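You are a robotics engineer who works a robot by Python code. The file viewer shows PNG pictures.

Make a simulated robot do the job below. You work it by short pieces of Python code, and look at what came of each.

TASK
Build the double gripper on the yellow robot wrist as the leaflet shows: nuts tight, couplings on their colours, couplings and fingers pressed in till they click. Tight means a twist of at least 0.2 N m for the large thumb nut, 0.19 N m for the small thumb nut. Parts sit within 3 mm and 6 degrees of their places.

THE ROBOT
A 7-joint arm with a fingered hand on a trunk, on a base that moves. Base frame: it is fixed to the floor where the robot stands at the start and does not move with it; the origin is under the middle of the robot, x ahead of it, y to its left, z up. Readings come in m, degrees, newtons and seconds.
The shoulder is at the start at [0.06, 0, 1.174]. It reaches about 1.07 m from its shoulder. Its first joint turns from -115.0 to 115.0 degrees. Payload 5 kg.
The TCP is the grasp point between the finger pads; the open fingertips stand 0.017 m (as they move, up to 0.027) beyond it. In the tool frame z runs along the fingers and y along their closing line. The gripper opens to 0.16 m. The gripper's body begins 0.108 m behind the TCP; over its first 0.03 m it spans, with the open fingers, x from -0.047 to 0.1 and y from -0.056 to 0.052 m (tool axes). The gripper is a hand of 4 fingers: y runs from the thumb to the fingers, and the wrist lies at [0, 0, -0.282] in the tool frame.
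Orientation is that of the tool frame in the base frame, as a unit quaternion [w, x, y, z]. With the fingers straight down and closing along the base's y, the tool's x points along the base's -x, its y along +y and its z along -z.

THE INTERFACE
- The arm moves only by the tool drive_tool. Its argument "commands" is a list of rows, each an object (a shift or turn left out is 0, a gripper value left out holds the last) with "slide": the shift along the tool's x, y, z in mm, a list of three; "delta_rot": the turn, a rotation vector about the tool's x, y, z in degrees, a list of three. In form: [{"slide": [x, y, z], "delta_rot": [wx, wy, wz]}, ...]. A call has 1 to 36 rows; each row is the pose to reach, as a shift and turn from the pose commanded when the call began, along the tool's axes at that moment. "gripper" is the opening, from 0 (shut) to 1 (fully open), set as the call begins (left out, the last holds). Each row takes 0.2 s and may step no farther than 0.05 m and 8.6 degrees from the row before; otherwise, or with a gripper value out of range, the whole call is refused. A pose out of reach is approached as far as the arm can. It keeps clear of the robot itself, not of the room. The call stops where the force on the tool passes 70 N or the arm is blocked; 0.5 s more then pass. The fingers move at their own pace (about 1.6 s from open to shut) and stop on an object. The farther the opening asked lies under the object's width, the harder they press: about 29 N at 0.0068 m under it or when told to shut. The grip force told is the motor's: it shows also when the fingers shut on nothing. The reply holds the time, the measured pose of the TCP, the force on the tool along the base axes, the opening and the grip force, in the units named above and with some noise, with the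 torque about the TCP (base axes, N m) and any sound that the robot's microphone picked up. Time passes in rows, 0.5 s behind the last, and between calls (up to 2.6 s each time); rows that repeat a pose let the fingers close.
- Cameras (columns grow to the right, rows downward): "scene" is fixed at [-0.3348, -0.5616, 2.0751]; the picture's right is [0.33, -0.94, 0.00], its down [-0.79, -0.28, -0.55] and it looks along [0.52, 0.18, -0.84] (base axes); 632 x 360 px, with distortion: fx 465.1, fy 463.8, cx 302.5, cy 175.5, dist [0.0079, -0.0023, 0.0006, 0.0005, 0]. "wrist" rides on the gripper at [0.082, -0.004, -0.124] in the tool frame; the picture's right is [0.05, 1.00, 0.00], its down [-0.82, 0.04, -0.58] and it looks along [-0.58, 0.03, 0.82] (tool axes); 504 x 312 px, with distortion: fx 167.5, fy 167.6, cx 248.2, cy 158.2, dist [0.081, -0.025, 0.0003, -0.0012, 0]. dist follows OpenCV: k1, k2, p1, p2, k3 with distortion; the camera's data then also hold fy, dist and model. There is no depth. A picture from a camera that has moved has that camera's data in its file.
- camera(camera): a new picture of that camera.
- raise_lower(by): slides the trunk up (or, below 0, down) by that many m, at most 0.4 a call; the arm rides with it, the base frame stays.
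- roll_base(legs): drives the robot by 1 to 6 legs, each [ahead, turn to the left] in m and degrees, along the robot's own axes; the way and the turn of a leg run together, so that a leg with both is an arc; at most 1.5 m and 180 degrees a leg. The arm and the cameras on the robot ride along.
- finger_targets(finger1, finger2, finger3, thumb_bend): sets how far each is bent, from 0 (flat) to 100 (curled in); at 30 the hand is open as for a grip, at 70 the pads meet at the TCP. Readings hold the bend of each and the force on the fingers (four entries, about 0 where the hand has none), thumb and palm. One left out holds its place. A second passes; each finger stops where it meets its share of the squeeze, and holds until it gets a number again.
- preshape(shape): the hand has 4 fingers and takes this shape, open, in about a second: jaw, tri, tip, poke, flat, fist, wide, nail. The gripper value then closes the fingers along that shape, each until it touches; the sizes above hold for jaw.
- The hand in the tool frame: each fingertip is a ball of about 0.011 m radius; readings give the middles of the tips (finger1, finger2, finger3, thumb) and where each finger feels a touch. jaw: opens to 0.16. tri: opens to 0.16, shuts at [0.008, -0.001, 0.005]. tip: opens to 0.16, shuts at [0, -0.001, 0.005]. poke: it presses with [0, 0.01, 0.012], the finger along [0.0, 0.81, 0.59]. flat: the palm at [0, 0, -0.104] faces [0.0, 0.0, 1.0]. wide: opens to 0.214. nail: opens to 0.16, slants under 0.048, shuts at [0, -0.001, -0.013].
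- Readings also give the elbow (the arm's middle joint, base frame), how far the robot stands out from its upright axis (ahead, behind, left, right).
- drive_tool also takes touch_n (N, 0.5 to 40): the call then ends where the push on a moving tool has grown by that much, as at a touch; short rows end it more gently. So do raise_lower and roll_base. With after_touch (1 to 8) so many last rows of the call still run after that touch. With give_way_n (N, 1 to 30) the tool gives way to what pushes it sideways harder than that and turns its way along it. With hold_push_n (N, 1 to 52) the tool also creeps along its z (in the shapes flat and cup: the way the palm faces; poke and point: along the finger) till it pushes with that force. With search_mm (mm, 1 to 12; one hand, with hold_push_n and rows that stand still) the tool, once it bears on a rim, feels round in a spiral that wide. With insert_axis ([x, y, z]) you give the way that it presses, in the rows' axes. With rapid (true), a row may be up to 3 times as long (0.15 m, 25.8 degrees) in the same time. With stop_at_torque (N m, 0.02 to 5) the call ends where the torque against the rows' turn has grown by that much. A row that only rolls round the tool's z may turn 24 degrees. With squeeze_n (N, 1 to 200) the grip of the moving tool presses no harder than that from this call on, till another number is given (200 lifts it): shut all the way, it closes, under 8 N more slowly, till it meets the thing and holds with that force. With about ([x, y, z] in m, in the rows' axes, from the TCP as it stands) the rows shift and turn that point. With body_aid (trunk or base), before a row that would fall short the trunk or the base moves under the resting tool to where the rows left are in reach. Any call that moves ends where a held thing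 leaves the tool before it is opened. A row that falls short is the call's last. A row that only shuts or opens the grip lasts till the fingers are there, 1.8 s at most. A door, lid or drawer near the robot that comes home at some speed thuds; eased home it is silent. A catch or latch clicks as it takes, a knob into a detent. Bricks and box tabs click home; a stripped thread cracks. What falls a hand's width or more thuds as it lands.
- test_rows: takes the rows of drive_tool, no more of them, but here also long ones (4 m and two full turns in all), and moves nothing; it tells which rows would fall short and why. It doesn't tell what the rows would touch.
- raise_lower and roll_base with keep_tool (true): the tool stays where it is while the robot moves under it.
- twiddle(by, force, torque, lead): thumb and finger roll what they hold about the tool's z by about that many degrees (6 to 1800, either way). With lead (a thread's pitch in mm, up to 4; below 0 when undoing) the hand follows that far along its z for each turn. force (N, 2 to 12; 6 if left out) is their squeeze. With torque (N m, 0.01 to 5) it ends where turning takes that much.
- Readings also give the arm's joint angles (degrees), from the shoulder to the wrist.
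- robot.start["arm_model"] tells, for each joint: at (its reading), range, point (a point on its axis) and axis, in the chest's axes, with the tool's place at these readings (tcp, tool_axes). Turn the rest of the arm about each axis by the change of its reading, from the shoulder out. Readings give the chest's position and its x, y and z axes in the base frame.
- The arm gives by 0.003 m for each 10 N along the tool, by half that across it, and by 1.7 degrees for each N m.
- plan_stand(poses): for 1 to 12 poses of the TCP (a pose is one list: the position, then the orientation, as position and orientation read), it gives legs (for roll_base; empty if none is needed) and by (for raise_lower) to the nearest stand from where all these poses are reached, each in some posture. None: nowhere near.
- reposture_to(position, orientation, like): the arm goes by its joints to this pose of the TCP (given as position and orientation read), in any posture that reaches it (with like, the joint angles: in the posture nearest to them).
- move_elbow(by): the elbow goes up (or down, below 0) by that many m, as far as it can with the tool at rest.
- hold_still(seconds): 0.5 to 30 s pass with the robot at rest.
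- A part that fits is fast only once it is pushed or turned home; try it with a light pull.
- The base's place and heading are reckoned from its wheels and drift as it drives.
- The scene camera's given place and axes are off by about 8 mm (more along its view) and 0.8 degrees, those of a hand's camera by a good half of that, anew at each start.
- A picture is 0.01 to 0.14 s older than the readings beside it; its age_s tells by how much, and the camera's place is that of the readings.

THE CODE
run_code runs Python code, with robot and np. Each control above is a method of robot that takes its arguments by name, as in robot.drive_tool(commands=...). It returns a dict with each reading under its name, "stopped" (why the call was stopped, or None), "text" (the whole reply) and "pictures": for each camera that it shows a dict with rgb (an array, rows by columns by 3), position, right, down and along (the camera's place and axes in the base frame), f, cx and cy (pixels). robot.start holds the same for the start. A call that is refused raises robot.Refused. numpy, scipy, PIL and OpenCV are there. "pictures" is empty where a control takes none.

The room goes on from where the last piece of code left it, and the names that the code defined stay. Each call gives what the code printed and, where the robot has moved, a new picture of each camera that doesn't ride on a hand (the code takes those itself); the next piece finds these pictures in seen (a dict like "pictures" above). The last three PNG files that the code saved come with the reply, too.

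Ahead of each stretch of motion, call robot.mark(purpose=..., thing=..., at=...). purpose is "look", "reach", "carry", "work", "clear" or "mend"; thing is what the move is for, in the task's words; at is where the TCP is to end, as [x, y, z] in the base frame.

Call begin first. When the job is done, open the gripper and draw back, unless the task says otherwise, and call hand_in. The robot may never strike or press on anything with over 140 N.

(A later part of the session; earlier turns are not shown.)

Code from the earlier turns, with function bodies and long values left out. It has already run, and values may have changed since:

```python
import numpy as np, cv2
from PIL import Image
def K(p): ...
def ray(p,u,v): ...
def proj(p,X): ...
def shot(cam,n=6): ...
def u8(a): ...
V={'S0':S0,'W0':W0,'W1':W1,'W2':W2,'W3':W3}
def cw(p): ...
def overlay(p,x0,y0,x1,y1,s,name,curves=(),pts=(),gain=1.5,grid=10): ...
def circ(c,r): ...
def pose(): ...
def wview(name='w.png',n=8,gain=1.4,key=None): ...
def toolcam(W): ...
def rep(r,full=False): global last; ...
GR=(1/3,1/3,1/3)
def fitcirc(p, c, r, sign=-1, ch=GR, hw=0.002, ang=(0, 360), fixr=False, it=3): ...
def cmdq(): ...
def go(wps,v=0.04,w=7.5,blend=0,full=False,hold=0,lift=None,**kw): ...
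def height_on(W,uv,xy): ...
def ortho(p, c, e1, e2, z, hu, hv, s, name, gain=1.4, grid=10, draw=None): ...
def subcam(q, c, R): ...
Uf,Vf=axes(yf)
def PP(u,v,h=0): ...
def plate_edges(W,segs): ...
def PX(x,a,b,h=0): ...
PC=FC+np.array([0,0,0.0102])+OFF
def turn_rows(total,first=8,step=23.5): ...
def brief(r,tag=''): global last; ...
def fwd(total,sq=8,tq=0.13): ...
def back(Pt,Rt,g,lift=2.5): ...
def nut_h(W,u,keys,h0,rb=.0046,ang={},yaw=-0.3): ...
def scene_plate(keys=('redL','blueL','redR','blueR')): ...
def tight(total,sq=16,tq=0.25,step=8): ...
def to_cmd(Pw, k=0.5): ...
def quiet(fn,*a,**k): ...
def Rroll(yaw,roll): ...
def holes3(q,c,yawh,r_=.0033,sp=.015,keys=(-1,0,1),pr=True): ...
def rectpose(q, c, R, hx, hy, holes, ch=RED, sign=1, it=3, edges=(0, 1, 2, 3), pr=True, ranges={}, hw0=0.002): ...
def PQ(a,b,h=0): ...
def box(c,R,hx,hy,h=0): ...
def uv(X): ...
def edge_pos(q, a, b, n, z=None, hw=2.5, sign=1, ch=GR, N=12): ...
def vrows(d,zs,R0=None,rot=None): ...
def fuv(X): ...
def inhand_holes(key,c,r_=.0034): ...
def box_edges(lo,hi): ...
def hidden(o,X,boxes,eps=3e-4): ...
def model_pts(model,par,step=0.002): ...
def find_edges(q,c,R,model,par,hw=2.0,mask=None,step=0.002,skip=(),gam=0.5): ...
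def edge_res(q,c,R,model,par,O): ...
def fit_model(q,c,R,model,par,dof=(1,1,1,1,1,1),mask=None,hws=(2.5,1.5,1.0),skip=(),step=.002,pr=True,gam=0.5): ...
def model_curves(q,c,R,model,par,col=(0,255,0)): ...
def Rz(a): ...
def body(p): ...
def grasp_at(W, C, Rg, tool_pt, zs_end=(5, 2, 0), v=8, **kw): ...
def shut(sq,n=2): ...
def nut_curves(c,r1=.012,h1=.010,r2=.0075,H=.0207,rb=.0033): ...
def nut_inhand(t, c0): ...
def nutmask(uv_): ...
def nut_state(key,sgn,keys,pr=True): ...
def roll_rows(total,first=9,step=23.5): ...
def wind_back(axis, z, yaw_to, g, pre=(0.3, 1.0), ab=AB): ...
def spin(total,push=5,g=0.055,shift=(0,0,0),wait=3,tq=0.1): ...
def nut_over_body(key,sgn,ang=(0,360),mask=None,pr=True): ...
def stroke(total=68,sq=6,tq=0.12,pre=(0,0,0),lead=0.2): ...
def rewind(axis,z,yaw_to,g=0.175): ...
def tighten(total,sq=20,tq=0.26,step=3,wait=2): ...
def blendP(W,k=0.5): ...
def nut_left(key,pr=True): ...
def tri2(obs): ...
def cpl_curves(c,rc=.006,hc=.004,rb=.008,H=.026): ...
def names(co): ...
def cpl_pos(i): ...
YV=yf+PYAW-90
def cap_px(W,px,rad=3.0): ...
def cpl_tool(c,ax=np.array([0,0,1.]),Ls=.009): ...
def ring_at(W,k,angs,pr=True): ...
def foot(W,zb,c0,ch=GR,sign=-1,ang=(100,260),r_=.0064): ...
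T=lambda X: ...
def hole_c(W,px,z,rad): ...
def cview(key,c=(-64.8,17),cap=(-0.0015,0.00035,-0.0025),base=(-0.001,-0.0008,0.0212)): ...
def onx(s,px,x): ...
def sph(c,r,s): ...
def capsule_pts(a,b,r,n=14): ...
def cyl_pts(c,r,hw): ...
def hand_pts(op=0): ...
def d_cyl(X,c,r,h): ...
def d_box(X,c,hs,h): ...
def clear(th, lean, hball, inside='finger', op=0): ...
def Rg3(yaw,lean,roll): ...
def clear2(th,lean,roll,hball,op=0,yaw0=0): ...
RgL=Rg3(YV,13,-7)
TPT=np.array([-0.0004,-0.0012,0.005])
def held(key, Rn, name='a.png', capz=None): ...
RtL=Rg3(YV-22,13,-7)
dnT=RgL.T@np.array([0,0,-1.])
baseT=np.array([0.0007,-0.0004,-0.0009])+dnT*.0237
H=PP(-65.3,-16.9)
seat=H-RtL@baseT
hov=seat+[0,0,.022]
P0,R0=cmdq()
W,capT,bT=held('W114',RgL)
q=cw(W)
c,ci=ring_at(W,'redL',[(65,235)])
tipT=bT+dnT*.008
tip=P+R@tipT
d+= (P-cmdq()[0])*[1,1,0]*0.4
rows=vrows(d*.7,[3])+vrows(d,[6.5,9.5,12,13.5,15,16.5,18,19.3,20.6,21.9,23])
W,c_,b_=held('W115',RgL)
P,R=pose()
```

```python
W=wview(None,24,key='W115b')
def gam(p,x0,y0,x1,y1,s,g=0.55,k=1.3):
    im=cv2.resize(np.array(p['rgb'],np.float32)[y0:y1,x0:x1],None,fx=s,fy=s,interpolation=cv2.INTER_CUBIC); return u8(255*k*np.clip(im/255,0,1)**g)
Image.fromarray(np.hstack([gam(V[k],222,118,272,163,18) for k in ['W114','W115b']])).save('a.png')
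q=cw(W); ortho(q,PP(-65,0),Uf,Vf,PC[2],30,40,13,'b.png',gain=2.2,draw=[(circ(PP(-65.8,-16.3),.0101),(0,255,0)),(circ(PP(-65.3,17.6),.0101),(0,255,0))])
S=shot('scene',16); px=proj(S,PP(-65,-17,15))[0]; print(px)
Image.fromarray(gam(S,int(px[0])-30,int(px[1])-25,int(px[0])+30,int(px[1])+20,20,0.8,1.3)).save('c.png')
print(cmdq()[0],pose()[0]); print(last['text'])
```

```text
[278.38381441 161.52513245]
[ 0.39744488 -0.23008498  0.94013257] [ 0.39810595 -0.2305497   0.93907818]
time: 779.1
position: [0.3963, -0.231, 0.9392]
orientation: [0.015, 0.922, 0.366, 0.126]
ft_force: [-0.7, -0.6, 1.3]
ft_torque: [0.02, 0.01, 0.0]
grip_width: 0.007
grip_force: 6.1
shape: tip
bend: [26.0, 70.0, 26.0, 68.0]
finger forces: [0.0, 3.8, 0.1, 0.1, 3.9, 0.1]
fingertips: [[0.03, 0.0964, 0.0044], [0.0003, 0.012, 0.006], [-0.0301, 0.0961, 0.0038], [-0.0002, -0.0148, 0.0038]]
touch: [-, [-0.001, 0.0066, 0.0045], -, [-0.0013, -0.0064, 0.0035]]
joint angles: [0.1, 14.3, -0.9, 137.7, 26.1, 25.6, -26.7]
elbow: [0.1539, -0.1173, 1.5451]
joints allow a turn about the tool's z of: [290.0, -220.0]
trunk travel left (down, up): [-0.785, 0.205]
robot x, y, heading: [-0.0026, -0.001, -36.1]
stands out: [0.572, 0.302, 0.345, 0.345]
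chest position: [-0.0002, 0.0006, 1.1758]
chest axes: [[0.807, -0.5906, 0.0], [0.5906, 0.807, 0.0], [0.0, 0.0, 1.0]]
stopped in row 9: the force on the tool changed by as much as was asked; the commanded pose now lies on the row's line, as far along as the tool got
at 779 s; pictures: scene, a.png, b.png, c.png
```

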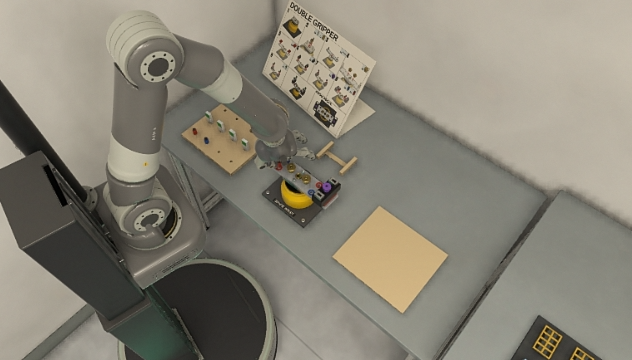

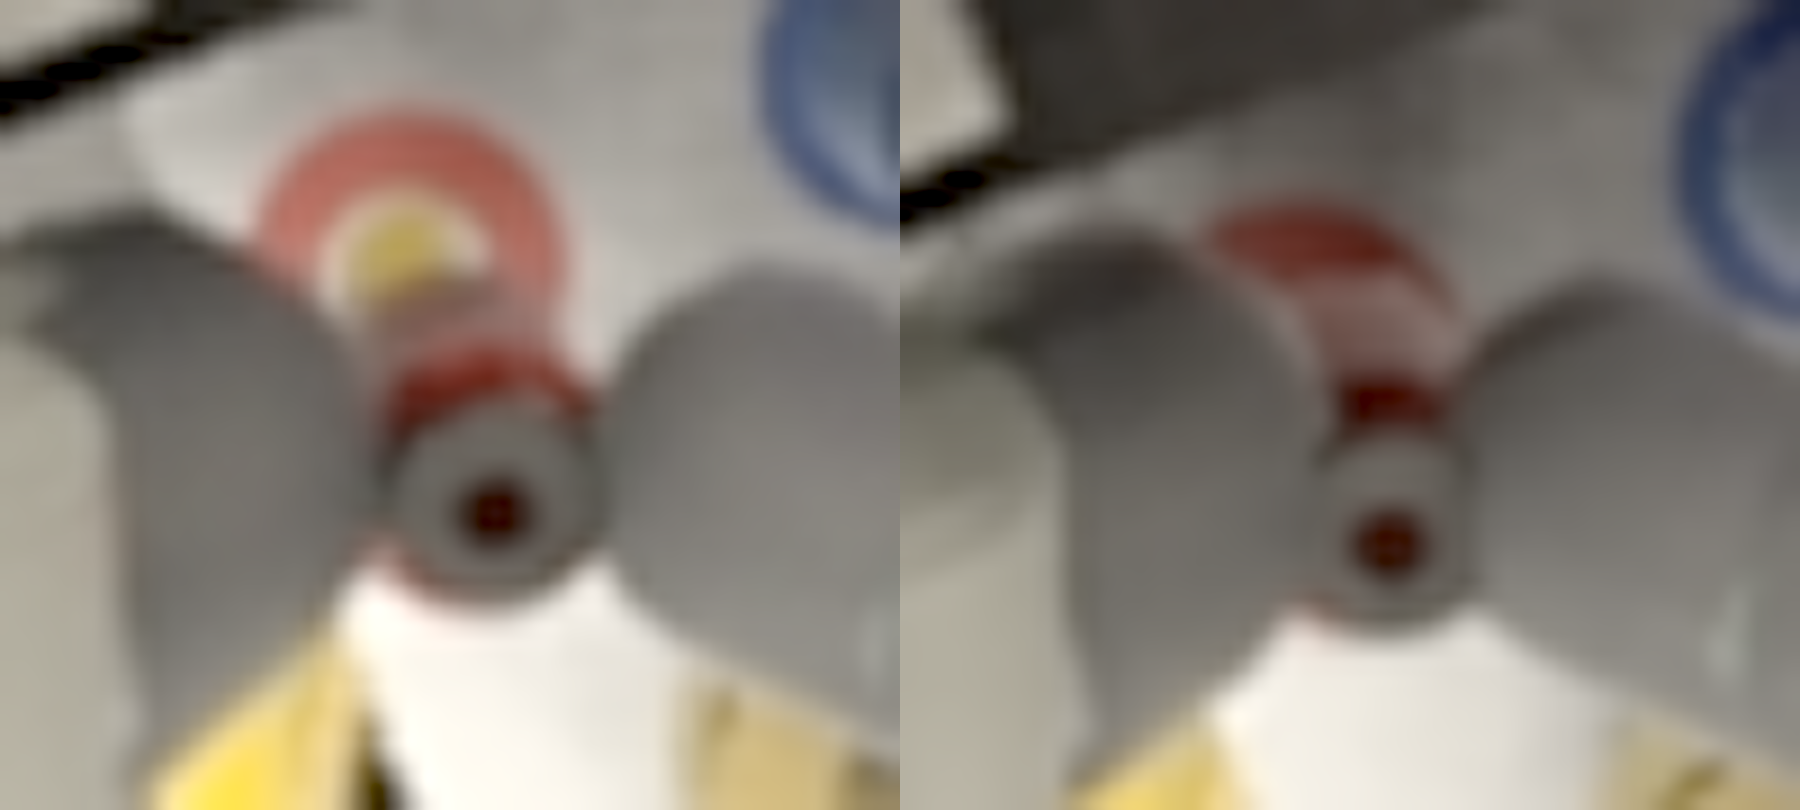

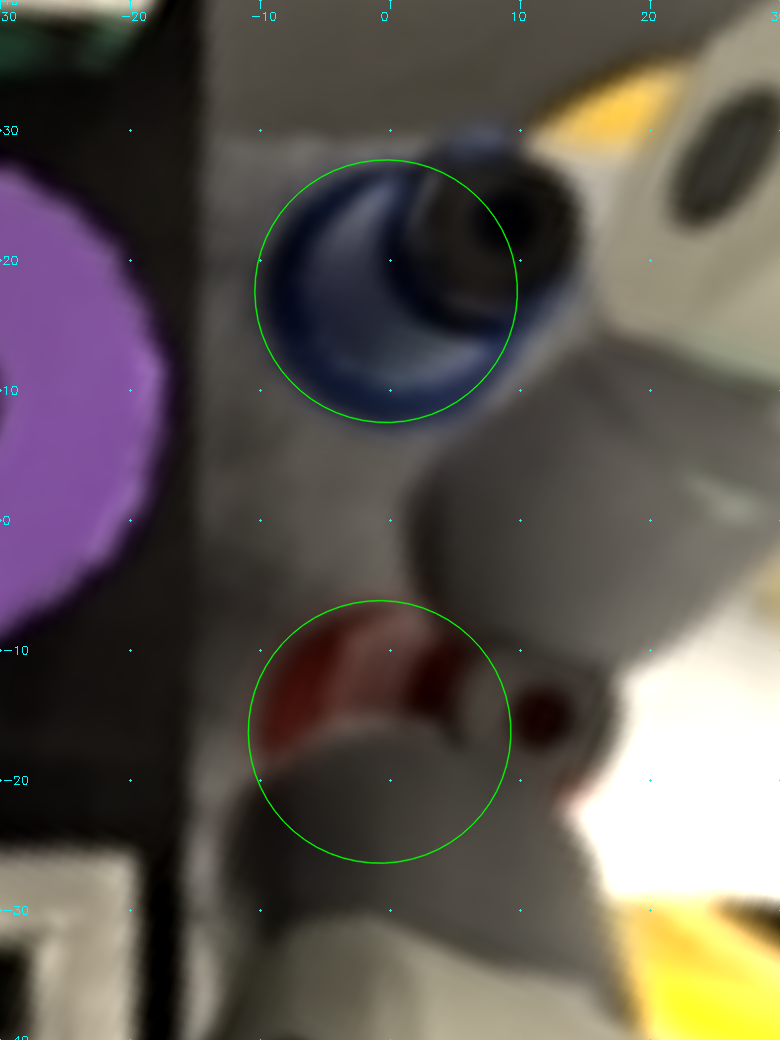

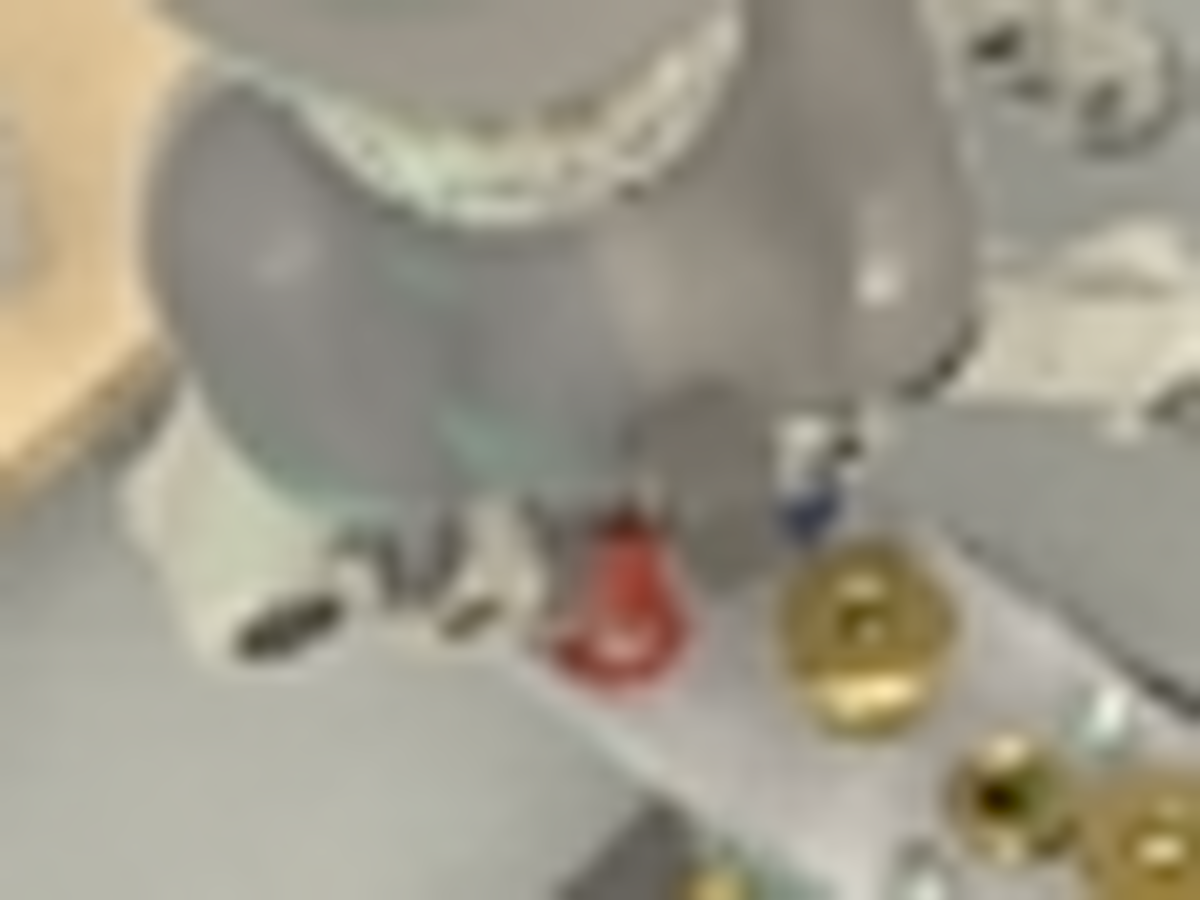

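```python
robot.mark(purpose='mend',thing='red coupling',at=(cmdq()[0]-Vf*.003).round(4).tolist())
d=-Vf*0.0028
r=rep(robot.drive_tool(commands=vrows(np.zeros(3),[-1.5])+vrows(d*.4,[-3])+vrows(d,[-3.5])))
W=wview(None,16,key='W116'); q=cw(W)
Image.fromarray(np.hstack([gam(V[k],222,118,272,163,18) for k in ['W115b','W116']])).save('a.png')
ortho(q,PP(-65,0),Uf,Vf,PC[2],30,40,13,'b.png',gain=2.2,draw=[(circ(PP(-65.4,-17),.0101),(0,255,0)),(circ(PP(-65,17),.0101),(0,255,0))])
print(uv(q['position']))
```

```text
t 780.0 P [ 0.3958 -0.2284  0.9441] ypr [-135.9    12.86    7.12] F [0.4, 0.5, -0.8] T [0.01, 0.01, -0.02] w 0.0052 gf 4.9 J [0.0, 13.5, -1.1, 138.1, 25.6, 26.0, -26.4]
   tips [0.0003, 0.012, 0.006] [-0.0002, -0.0148, 0.0038] ff [0.1, 3.4, 0.0, 0.0, 3.4, 0.0]
    touch: [-, [-0.0006, 0.0066, 0.0054], -, [-0.0006, -0.007, 0.004]]
[-116.67768639  -17.80846174  171.95453226]
at 780 s; pictures: scene, a.png, b.png
```

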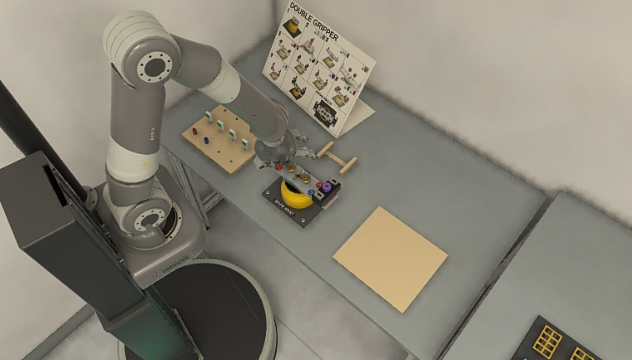

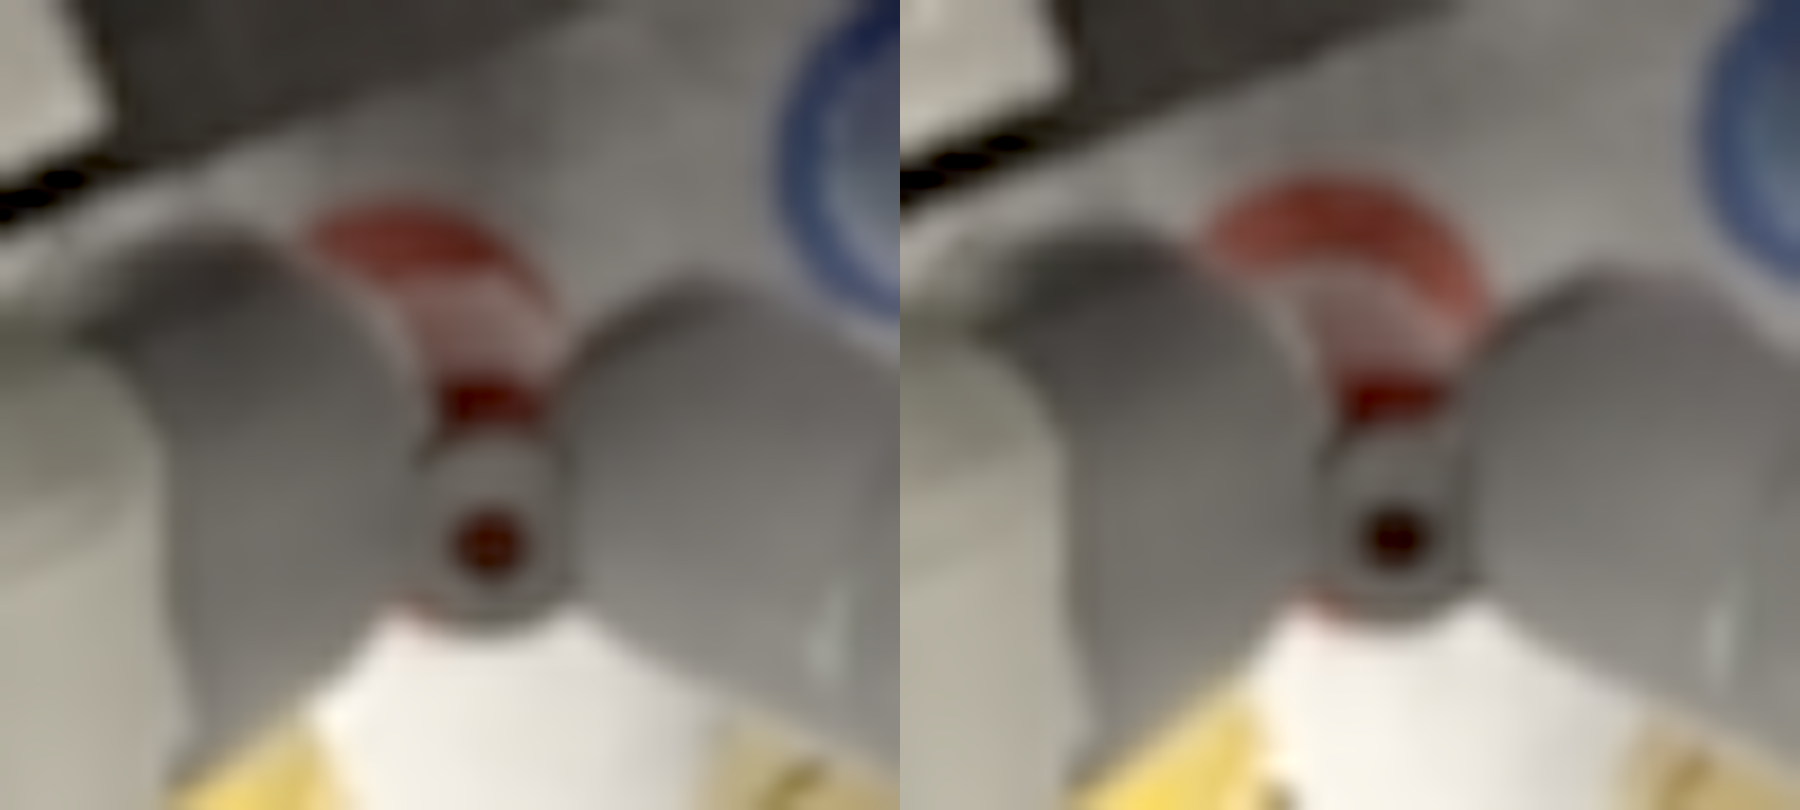

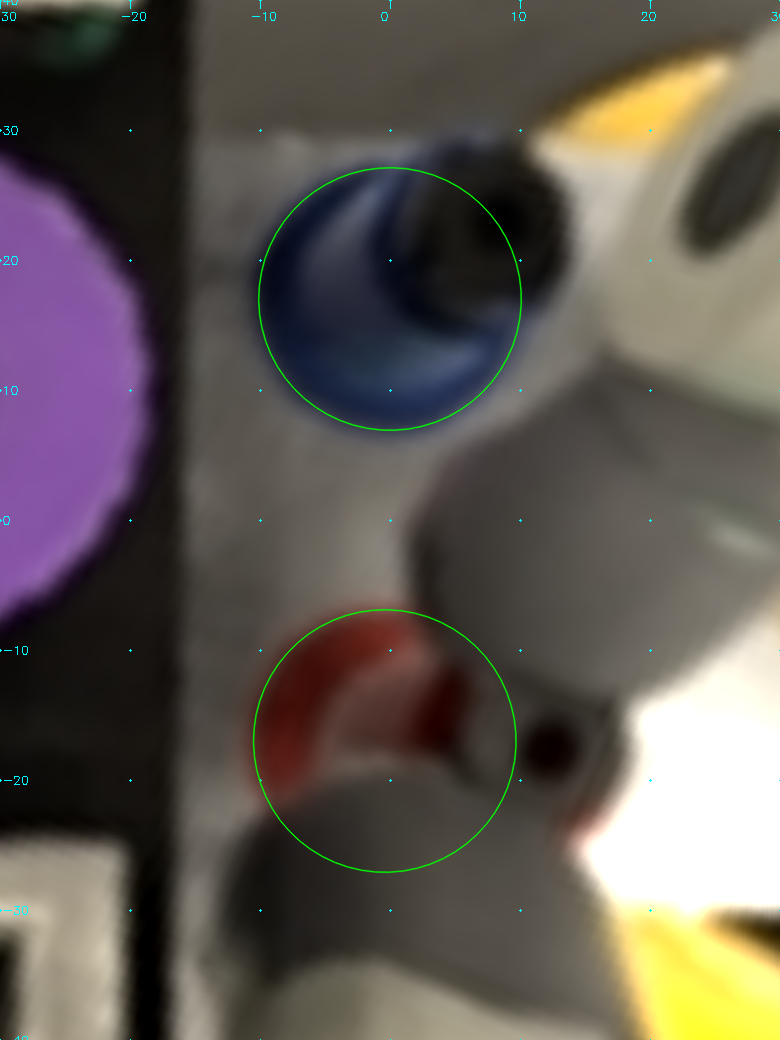

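```python
robot.mark(purpose='carry',thing='red coupling',at=(cmdq()[0]-[0,0,.009]).round(4).tolist())
r=rep(robot.drive_tool(commands=vrows(np.zeros(3),[1.5,3,4.3,5.6,6.9,8.2,9.5,10.5]),touch_n=2.5))
W=wview(None,16,key='W117'); q=cw(W)
Image.fromarray(np.hstack([gam(V[k],222,118,272,163,18) for k in ['W116','W117']])).save('a.png')
ortho(q,PP(-65,0),Uf,Vf,PC[2],30,40,13,'b.png',gain=2.2,draw=[(circ(PP(-65.4,-17),.0101),(0,255,0)),(circ(PP(-65,17),.0101),(0,255,0))])
print(uv(q['position']))
```

```text
t 781.8 P [ 0.3964 -0.2289  0.9384] ypr [-135.93   12.9     7.03] F [0.1, -0.5, 0.5] T [0.03, 0.02, 0.01] w 0.0042 gf 5.9 J [0.4, 14.3, -0.7, 138.1, 26.7, 25.2, -27.1]
   tips [0.0003, 0.012, 0.006] [-0.0002, -0.0145, 0.0039] ff [0.0, 4.9, 0.1, 0.1, 5.2, 0.0]
    touch: [-, [-0.0006, 0.0073, 0.0047], -, [-0.0008, -0.0075, 0.0044]]
    stopped in row 6: the force on the tool changed by as much as was asked; the commanded pose now lies on the row's line, as far along as the tool got
[-116.33799601  -16.9086037   166.33631709]
at 782 s; pictures: scene, a.png, b.png
```

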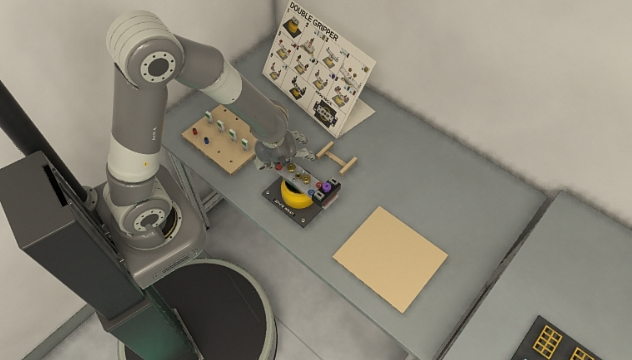

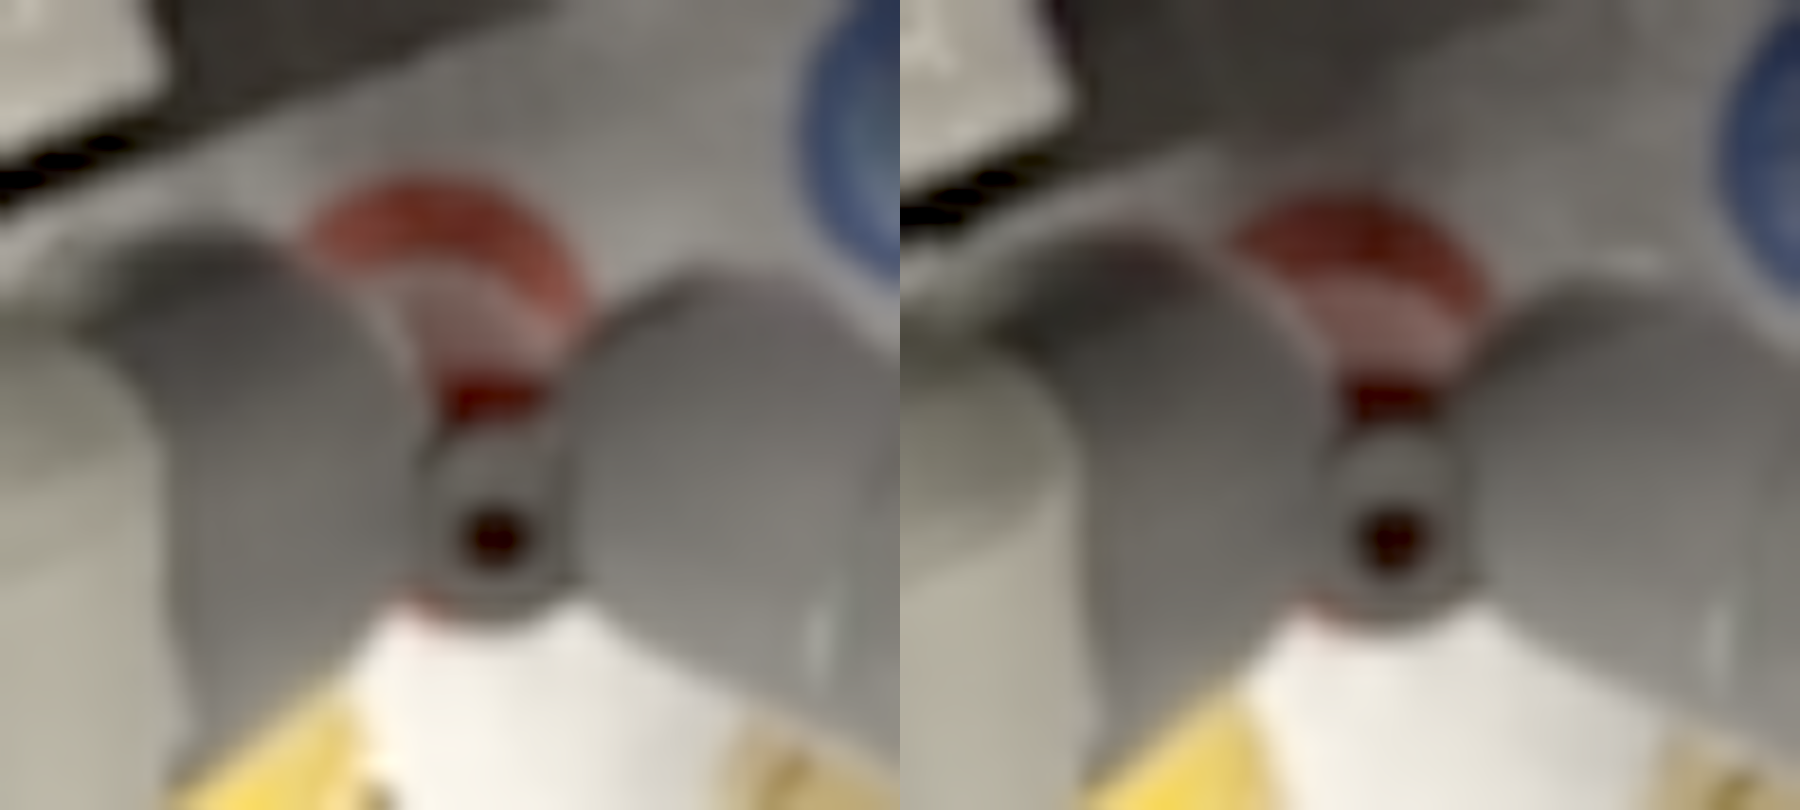

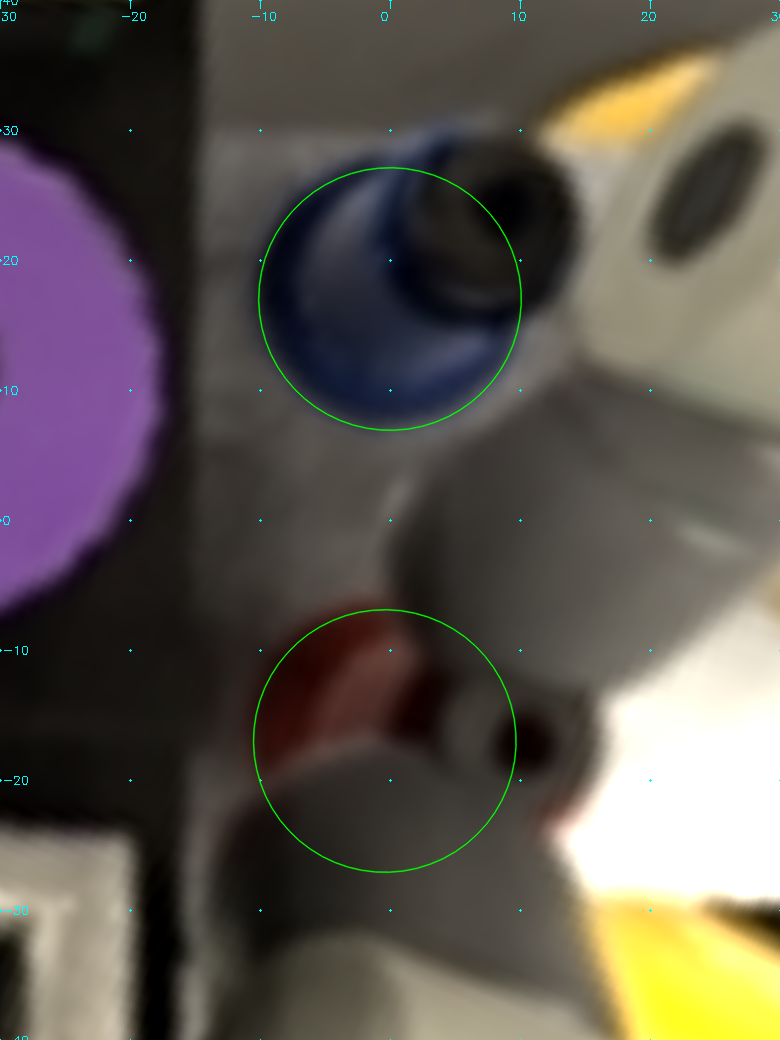

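```python
robot.mark(purpose='work',thing='red coupling',at=(cmdq()[0]-[0,0,.006]).round(4).tolist())
r=rep(robot.drive_tool(commands=vrows(Vf*0.0004,[1,2,3,4,5,6]),touch_n=5))
def capinfo(key,ring=(-65.5,-16.2),px0=(249,147.5),prev=None):
    W=wview(None,16,key=key); q=cw(W)
    if prev: Image.fromarray(np.hstack([gam(V[k],222,118,272,163,18) for k in [prev,key]])).save('a.png')
    ortho(q,PP(np.sign(ring[0])*65,0),Uf,Vf,PC[2],30,40,13,'b.png',gain=2.2,draw=[(circ(PP(*ring),.0101),(0,255,0))])
    px=cap_px(W,px0,2.8); X=height_on(W,px,PP(*ring)); print('cap px',px.round(2),'cap over ring at',uv(X).round(1),'cam',uv(q['position']).round(1)); return W
W=capinfo('W118',prev='W117')
```

```text
t 783.2 P [ 0.3962 -0.229   0.937 ] ypr [-135.94   12.81    7.01] F [-0.3, -0.2, 0.6] T [0.01, 0.0, -0.01] w 0.0048 gf 10.0 J [0.7, 14.5, -0.5, 138.2, 27.1, 24.9, -27.5]
   tips [0.0003, 0.012, 0.006] [0.0002, -0.0135, 0.0023] ff [0.1, 8.1, 0.0, 0.1, 8.0, 0.0]
    touch: [-, [-0.0009, 0.0071, 0.0053], -, [-0.0006, -0.0073, 0.0039]]
    stopped in row 5: the force on the tool changed by as much as was asked; the commanded pose now lies on the row's line, as far along as the tool got
cap px [248.8  148.07] cap over ring at [-65.5 -17.5  29.5] cam [-116.3  -16.9  164.9]
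at 783 s; pictures: scene, a.png, b.png
```

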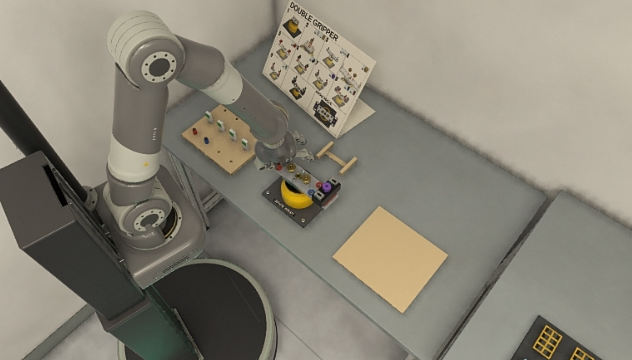

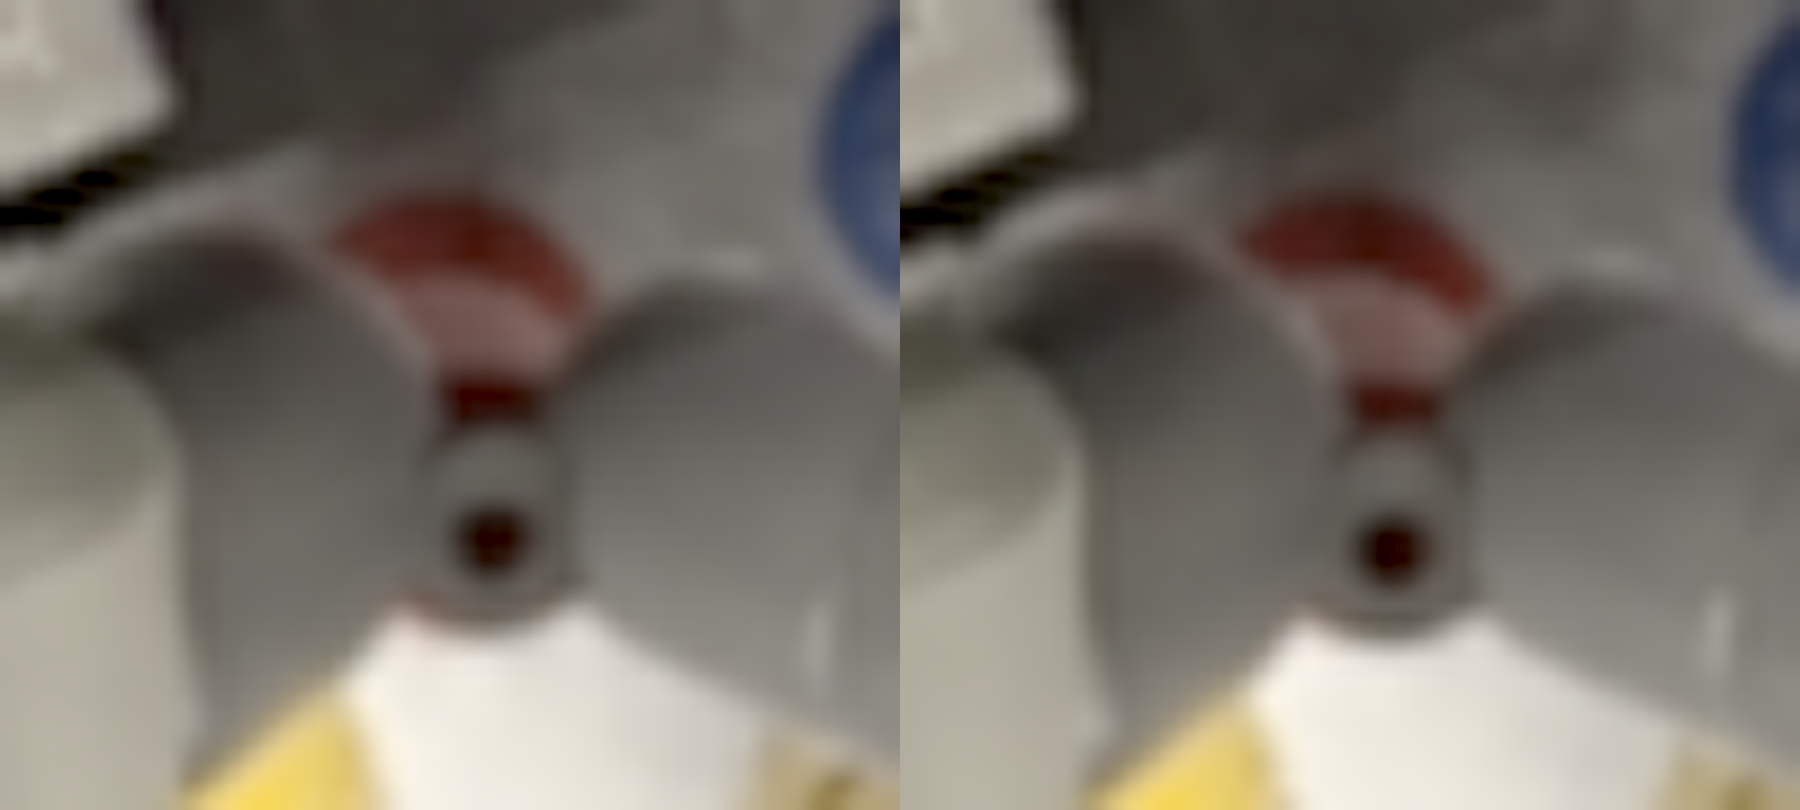

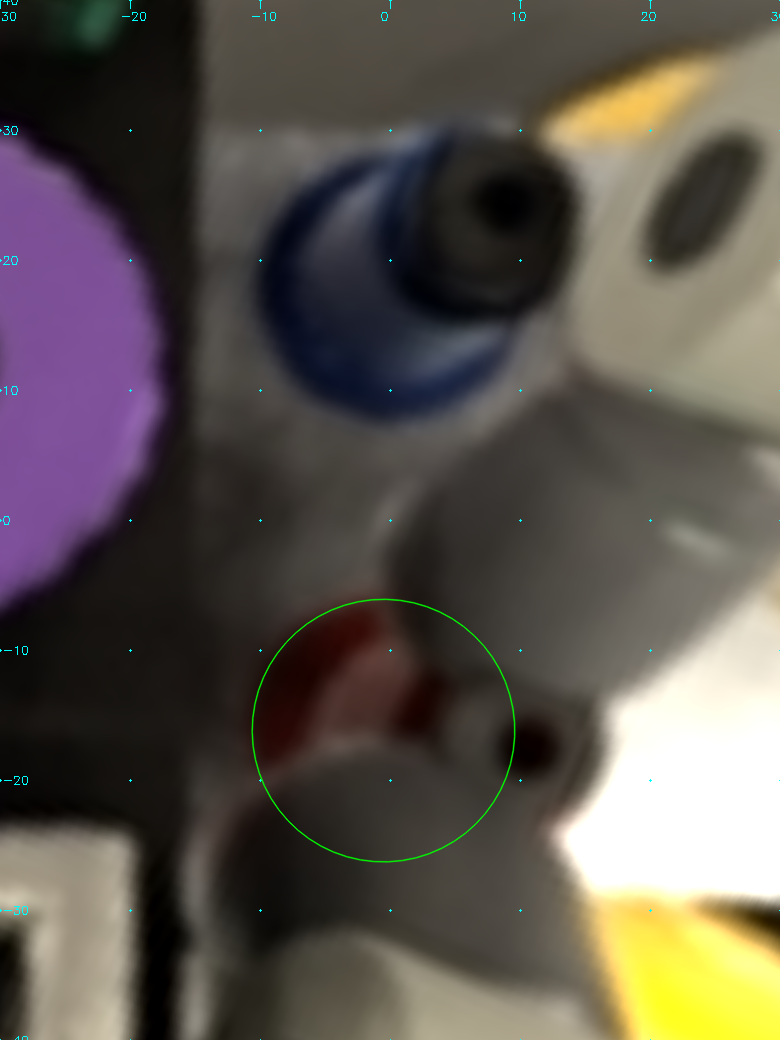

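```python
Image.fromarray(np.hstack([gam(V[k],233,114,263,154,28,0.7,1.7) for k in ['W106','W107']])).save('a.png')
S=shot('scene',40); px=proj(S,PP(-65,-17,15))[0]
Image.fromarray(gam(S,int(px[0])-16,int(px[1])-13,int(px[0])+16,int(px[1])+13,36,0.9,1.3)).save('b.png')
print(list(V.keys()))
import os; print(sorted(os.listdir('.')))
```

```text
['S0', 'W0', 'W1', 'W2', 'W3', 'W4', 'W5', 'W7', 'W8', 'W9', 'W11', 'W14', 'W19', 'W16', 'W21', 'W22', 'W24', 'W26', 'W27', 'W30', 'W33', 'W42', 'W55', 'S55', 'W56', 'W57', 'W58', 'W59', 'W60', 'W61', 'W62', 'W63', 'W64', 'W65', 'W66', 'W67', 'W68', 'W69', 'W70', 'W71', 'W72', 'W73', 'W74', 'W75', 'W76', 'W77', 'W78', 'W79', 'W80', 'W81', 'W82', 'W83', 'W84', 'W85', 'W86', 'W87', 'W88', 'W89', 'W90', 'W91', 'W92', 'W93', 'W94', 'W95', 'W96', 'W97', 'W98', 'W99', 'W100', 'W101', 'W102', 'W103', 'S103', 'W104', 'W105', 'W106', 'W107', 'W108', 'W109', 'W110', 'W111', 'W112', 'W113', 'W114', 'W115', 'W115b', 'W116', 'W117', 'W118']
['.link', '.mark', '.new', '.shown', 'a.png', 'b.png', 'c.png', 'c1.png', 'c2.png', 'c3.png', 'l1.png', 'l2.png', 'l3.png', 'leaf.png', 'leaf2.png', 'now.json', 'o.png', 'o2.png', 'pics', 'printed.txt', 's.png', 's0.png', 't1.png', 't2.png', 'w.png', 'w0.png', 'w10.png', 'w11.png', 'w14.png', 'w21.png', 'w22.png', 'w23.png', 'w24.png', 'w25.png', 'w26.png', 'w27.png', 'w28.png', 'w3.png', 'w30.png', 'w32.png', 'w33.png', 'w34.png', 'w38.png', 'w4.png', 'w42.png', 'w45.png', 'w49.png', 'w5.png', 'w53.png', 'w54.png', 'w6.png', 'w7.png', 'w8.png', 'w9.png']
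at 783 s; pictures: a.png, b.png
```

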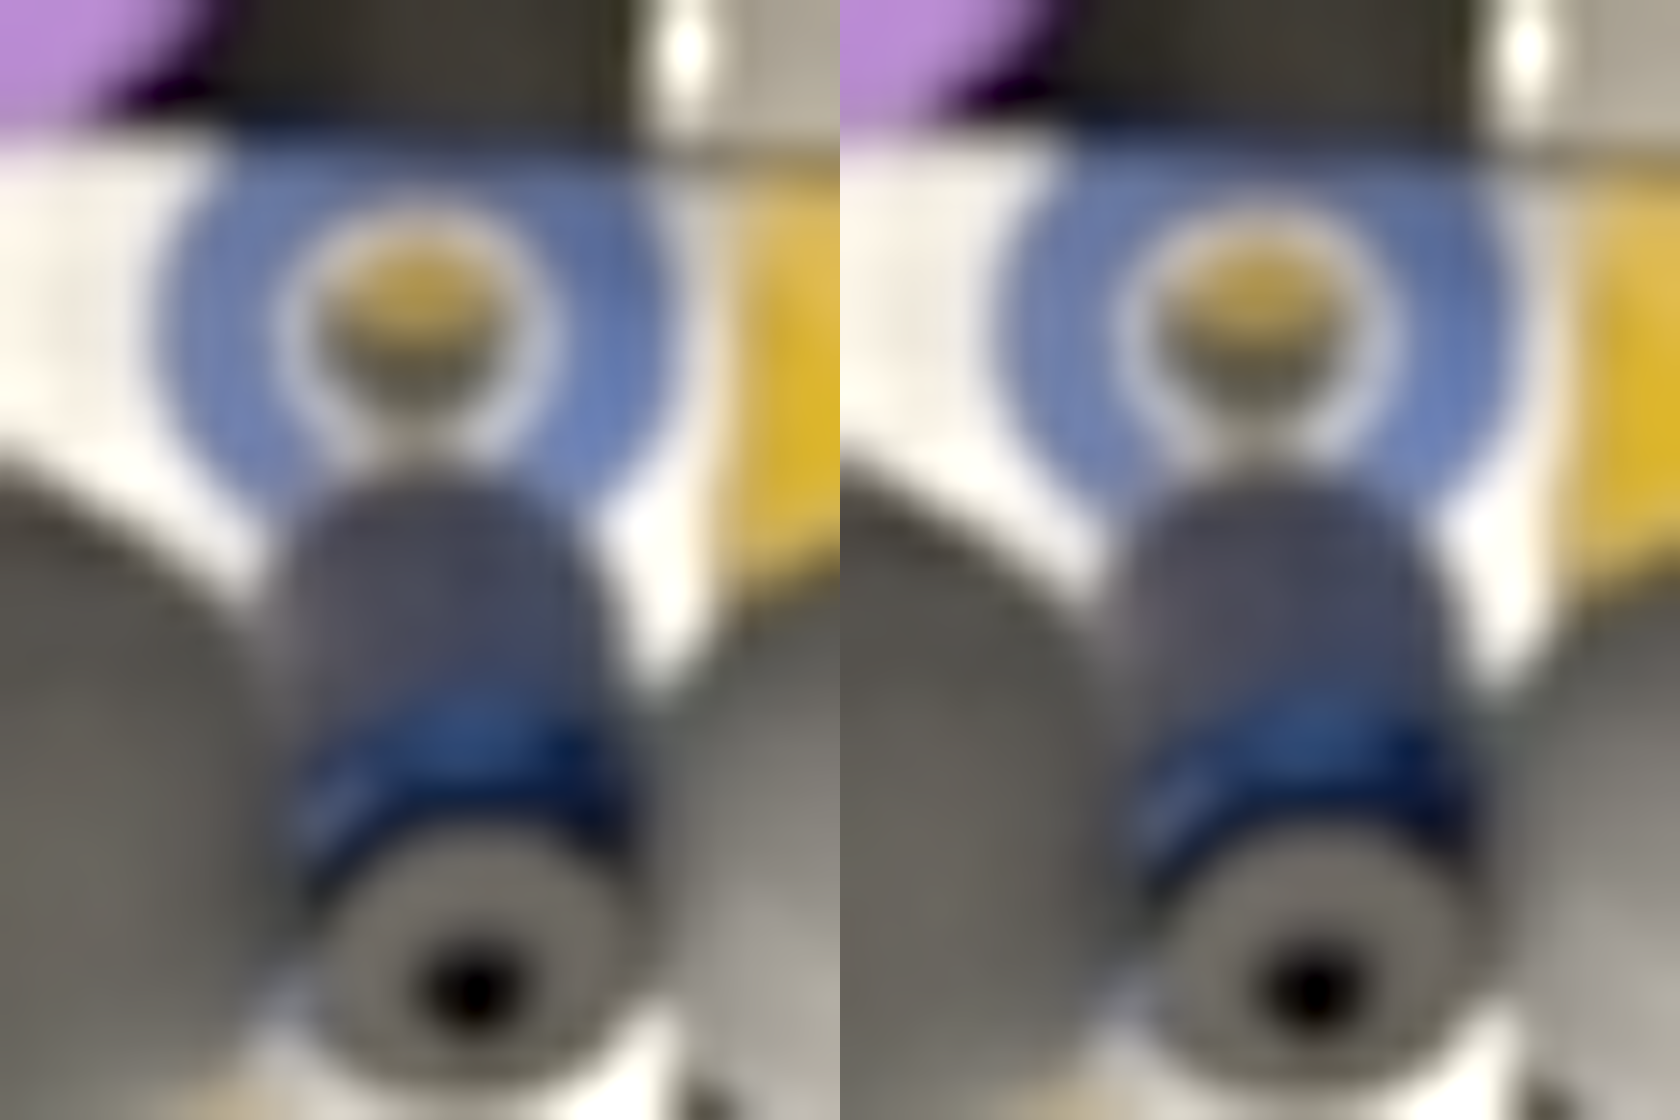

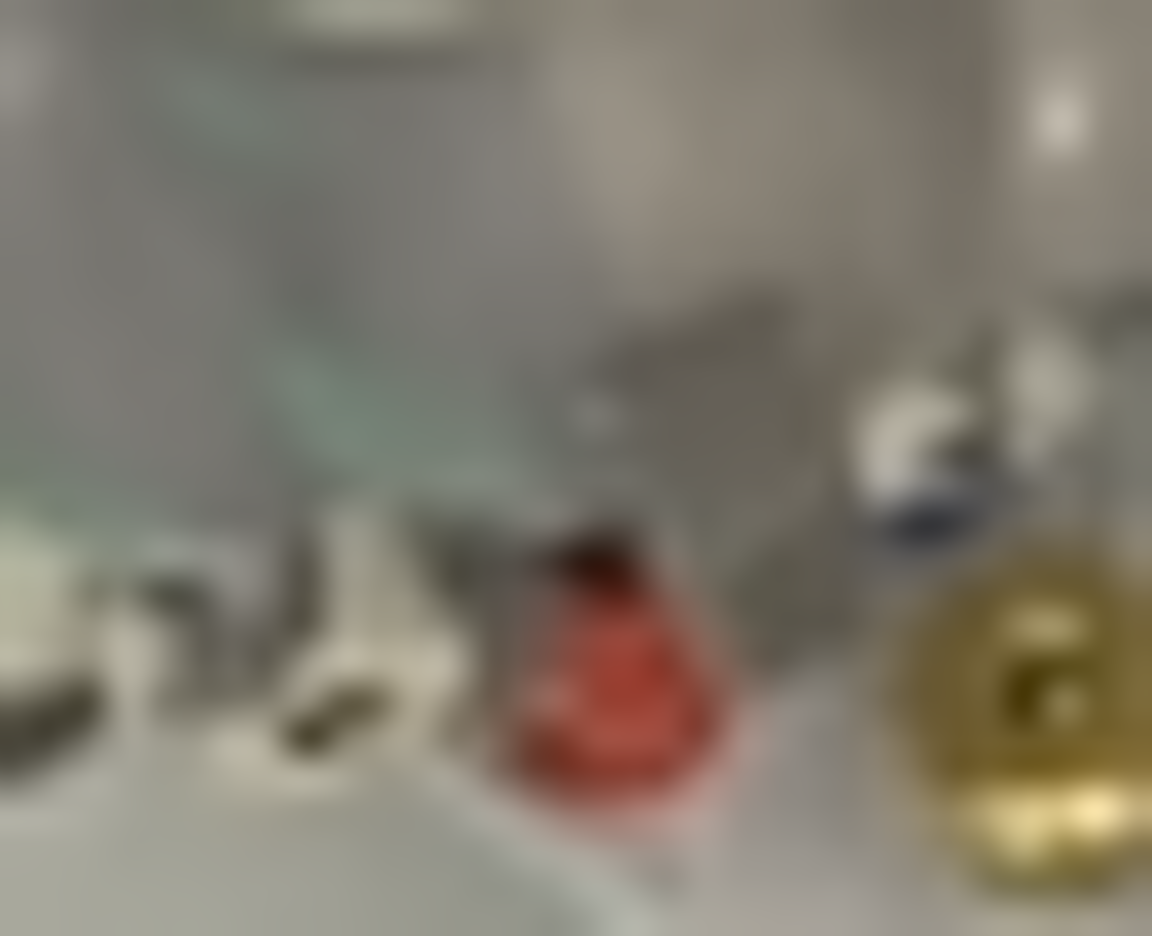

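```python
r=rep(robot.drive_tool(commands=vrows(np.zeros(3),[0.3,1,2,3,4,5,6,7,8]),gripper=0,squeeze_n=20,touch_n=10))
W=capinfo('W119',prev='W118',px0=(249,148))
```

```text
t 786.0 P [ 0.3964 -0.2297  0.9341] ypr [-136.01   12.96    7.05] F [0.1, -0.1, 2.2] T [0.04, 0.0, -0.02] w 0.0056 gf 19.7 J [1.0, 15.0, -0.2, 138.2, 27.7, 24.5, -27.9]
   tips [0.0003, 0.0109, 0.0062] [-0.0007, -0.013, 0.0028] ff [0.0, 17.3, 0.0, 0.0, 17.8, 0.1]
    touch: [-, [-0.0001, 0.007, 0.0045], -, [-0.0014, -0.0069, 0.0031]]
    stopped in row 9: the force on the tool changed by as much as was asked; the commanded pose now lies on the row's line, as far along as the tool got
cap px [249.6  149.18] cap over ring at [-65.5 -16.8  31.3] cam [-115.5  -16.6  162.1]
at 786 s; pictures: scene, a.png, b.png
```

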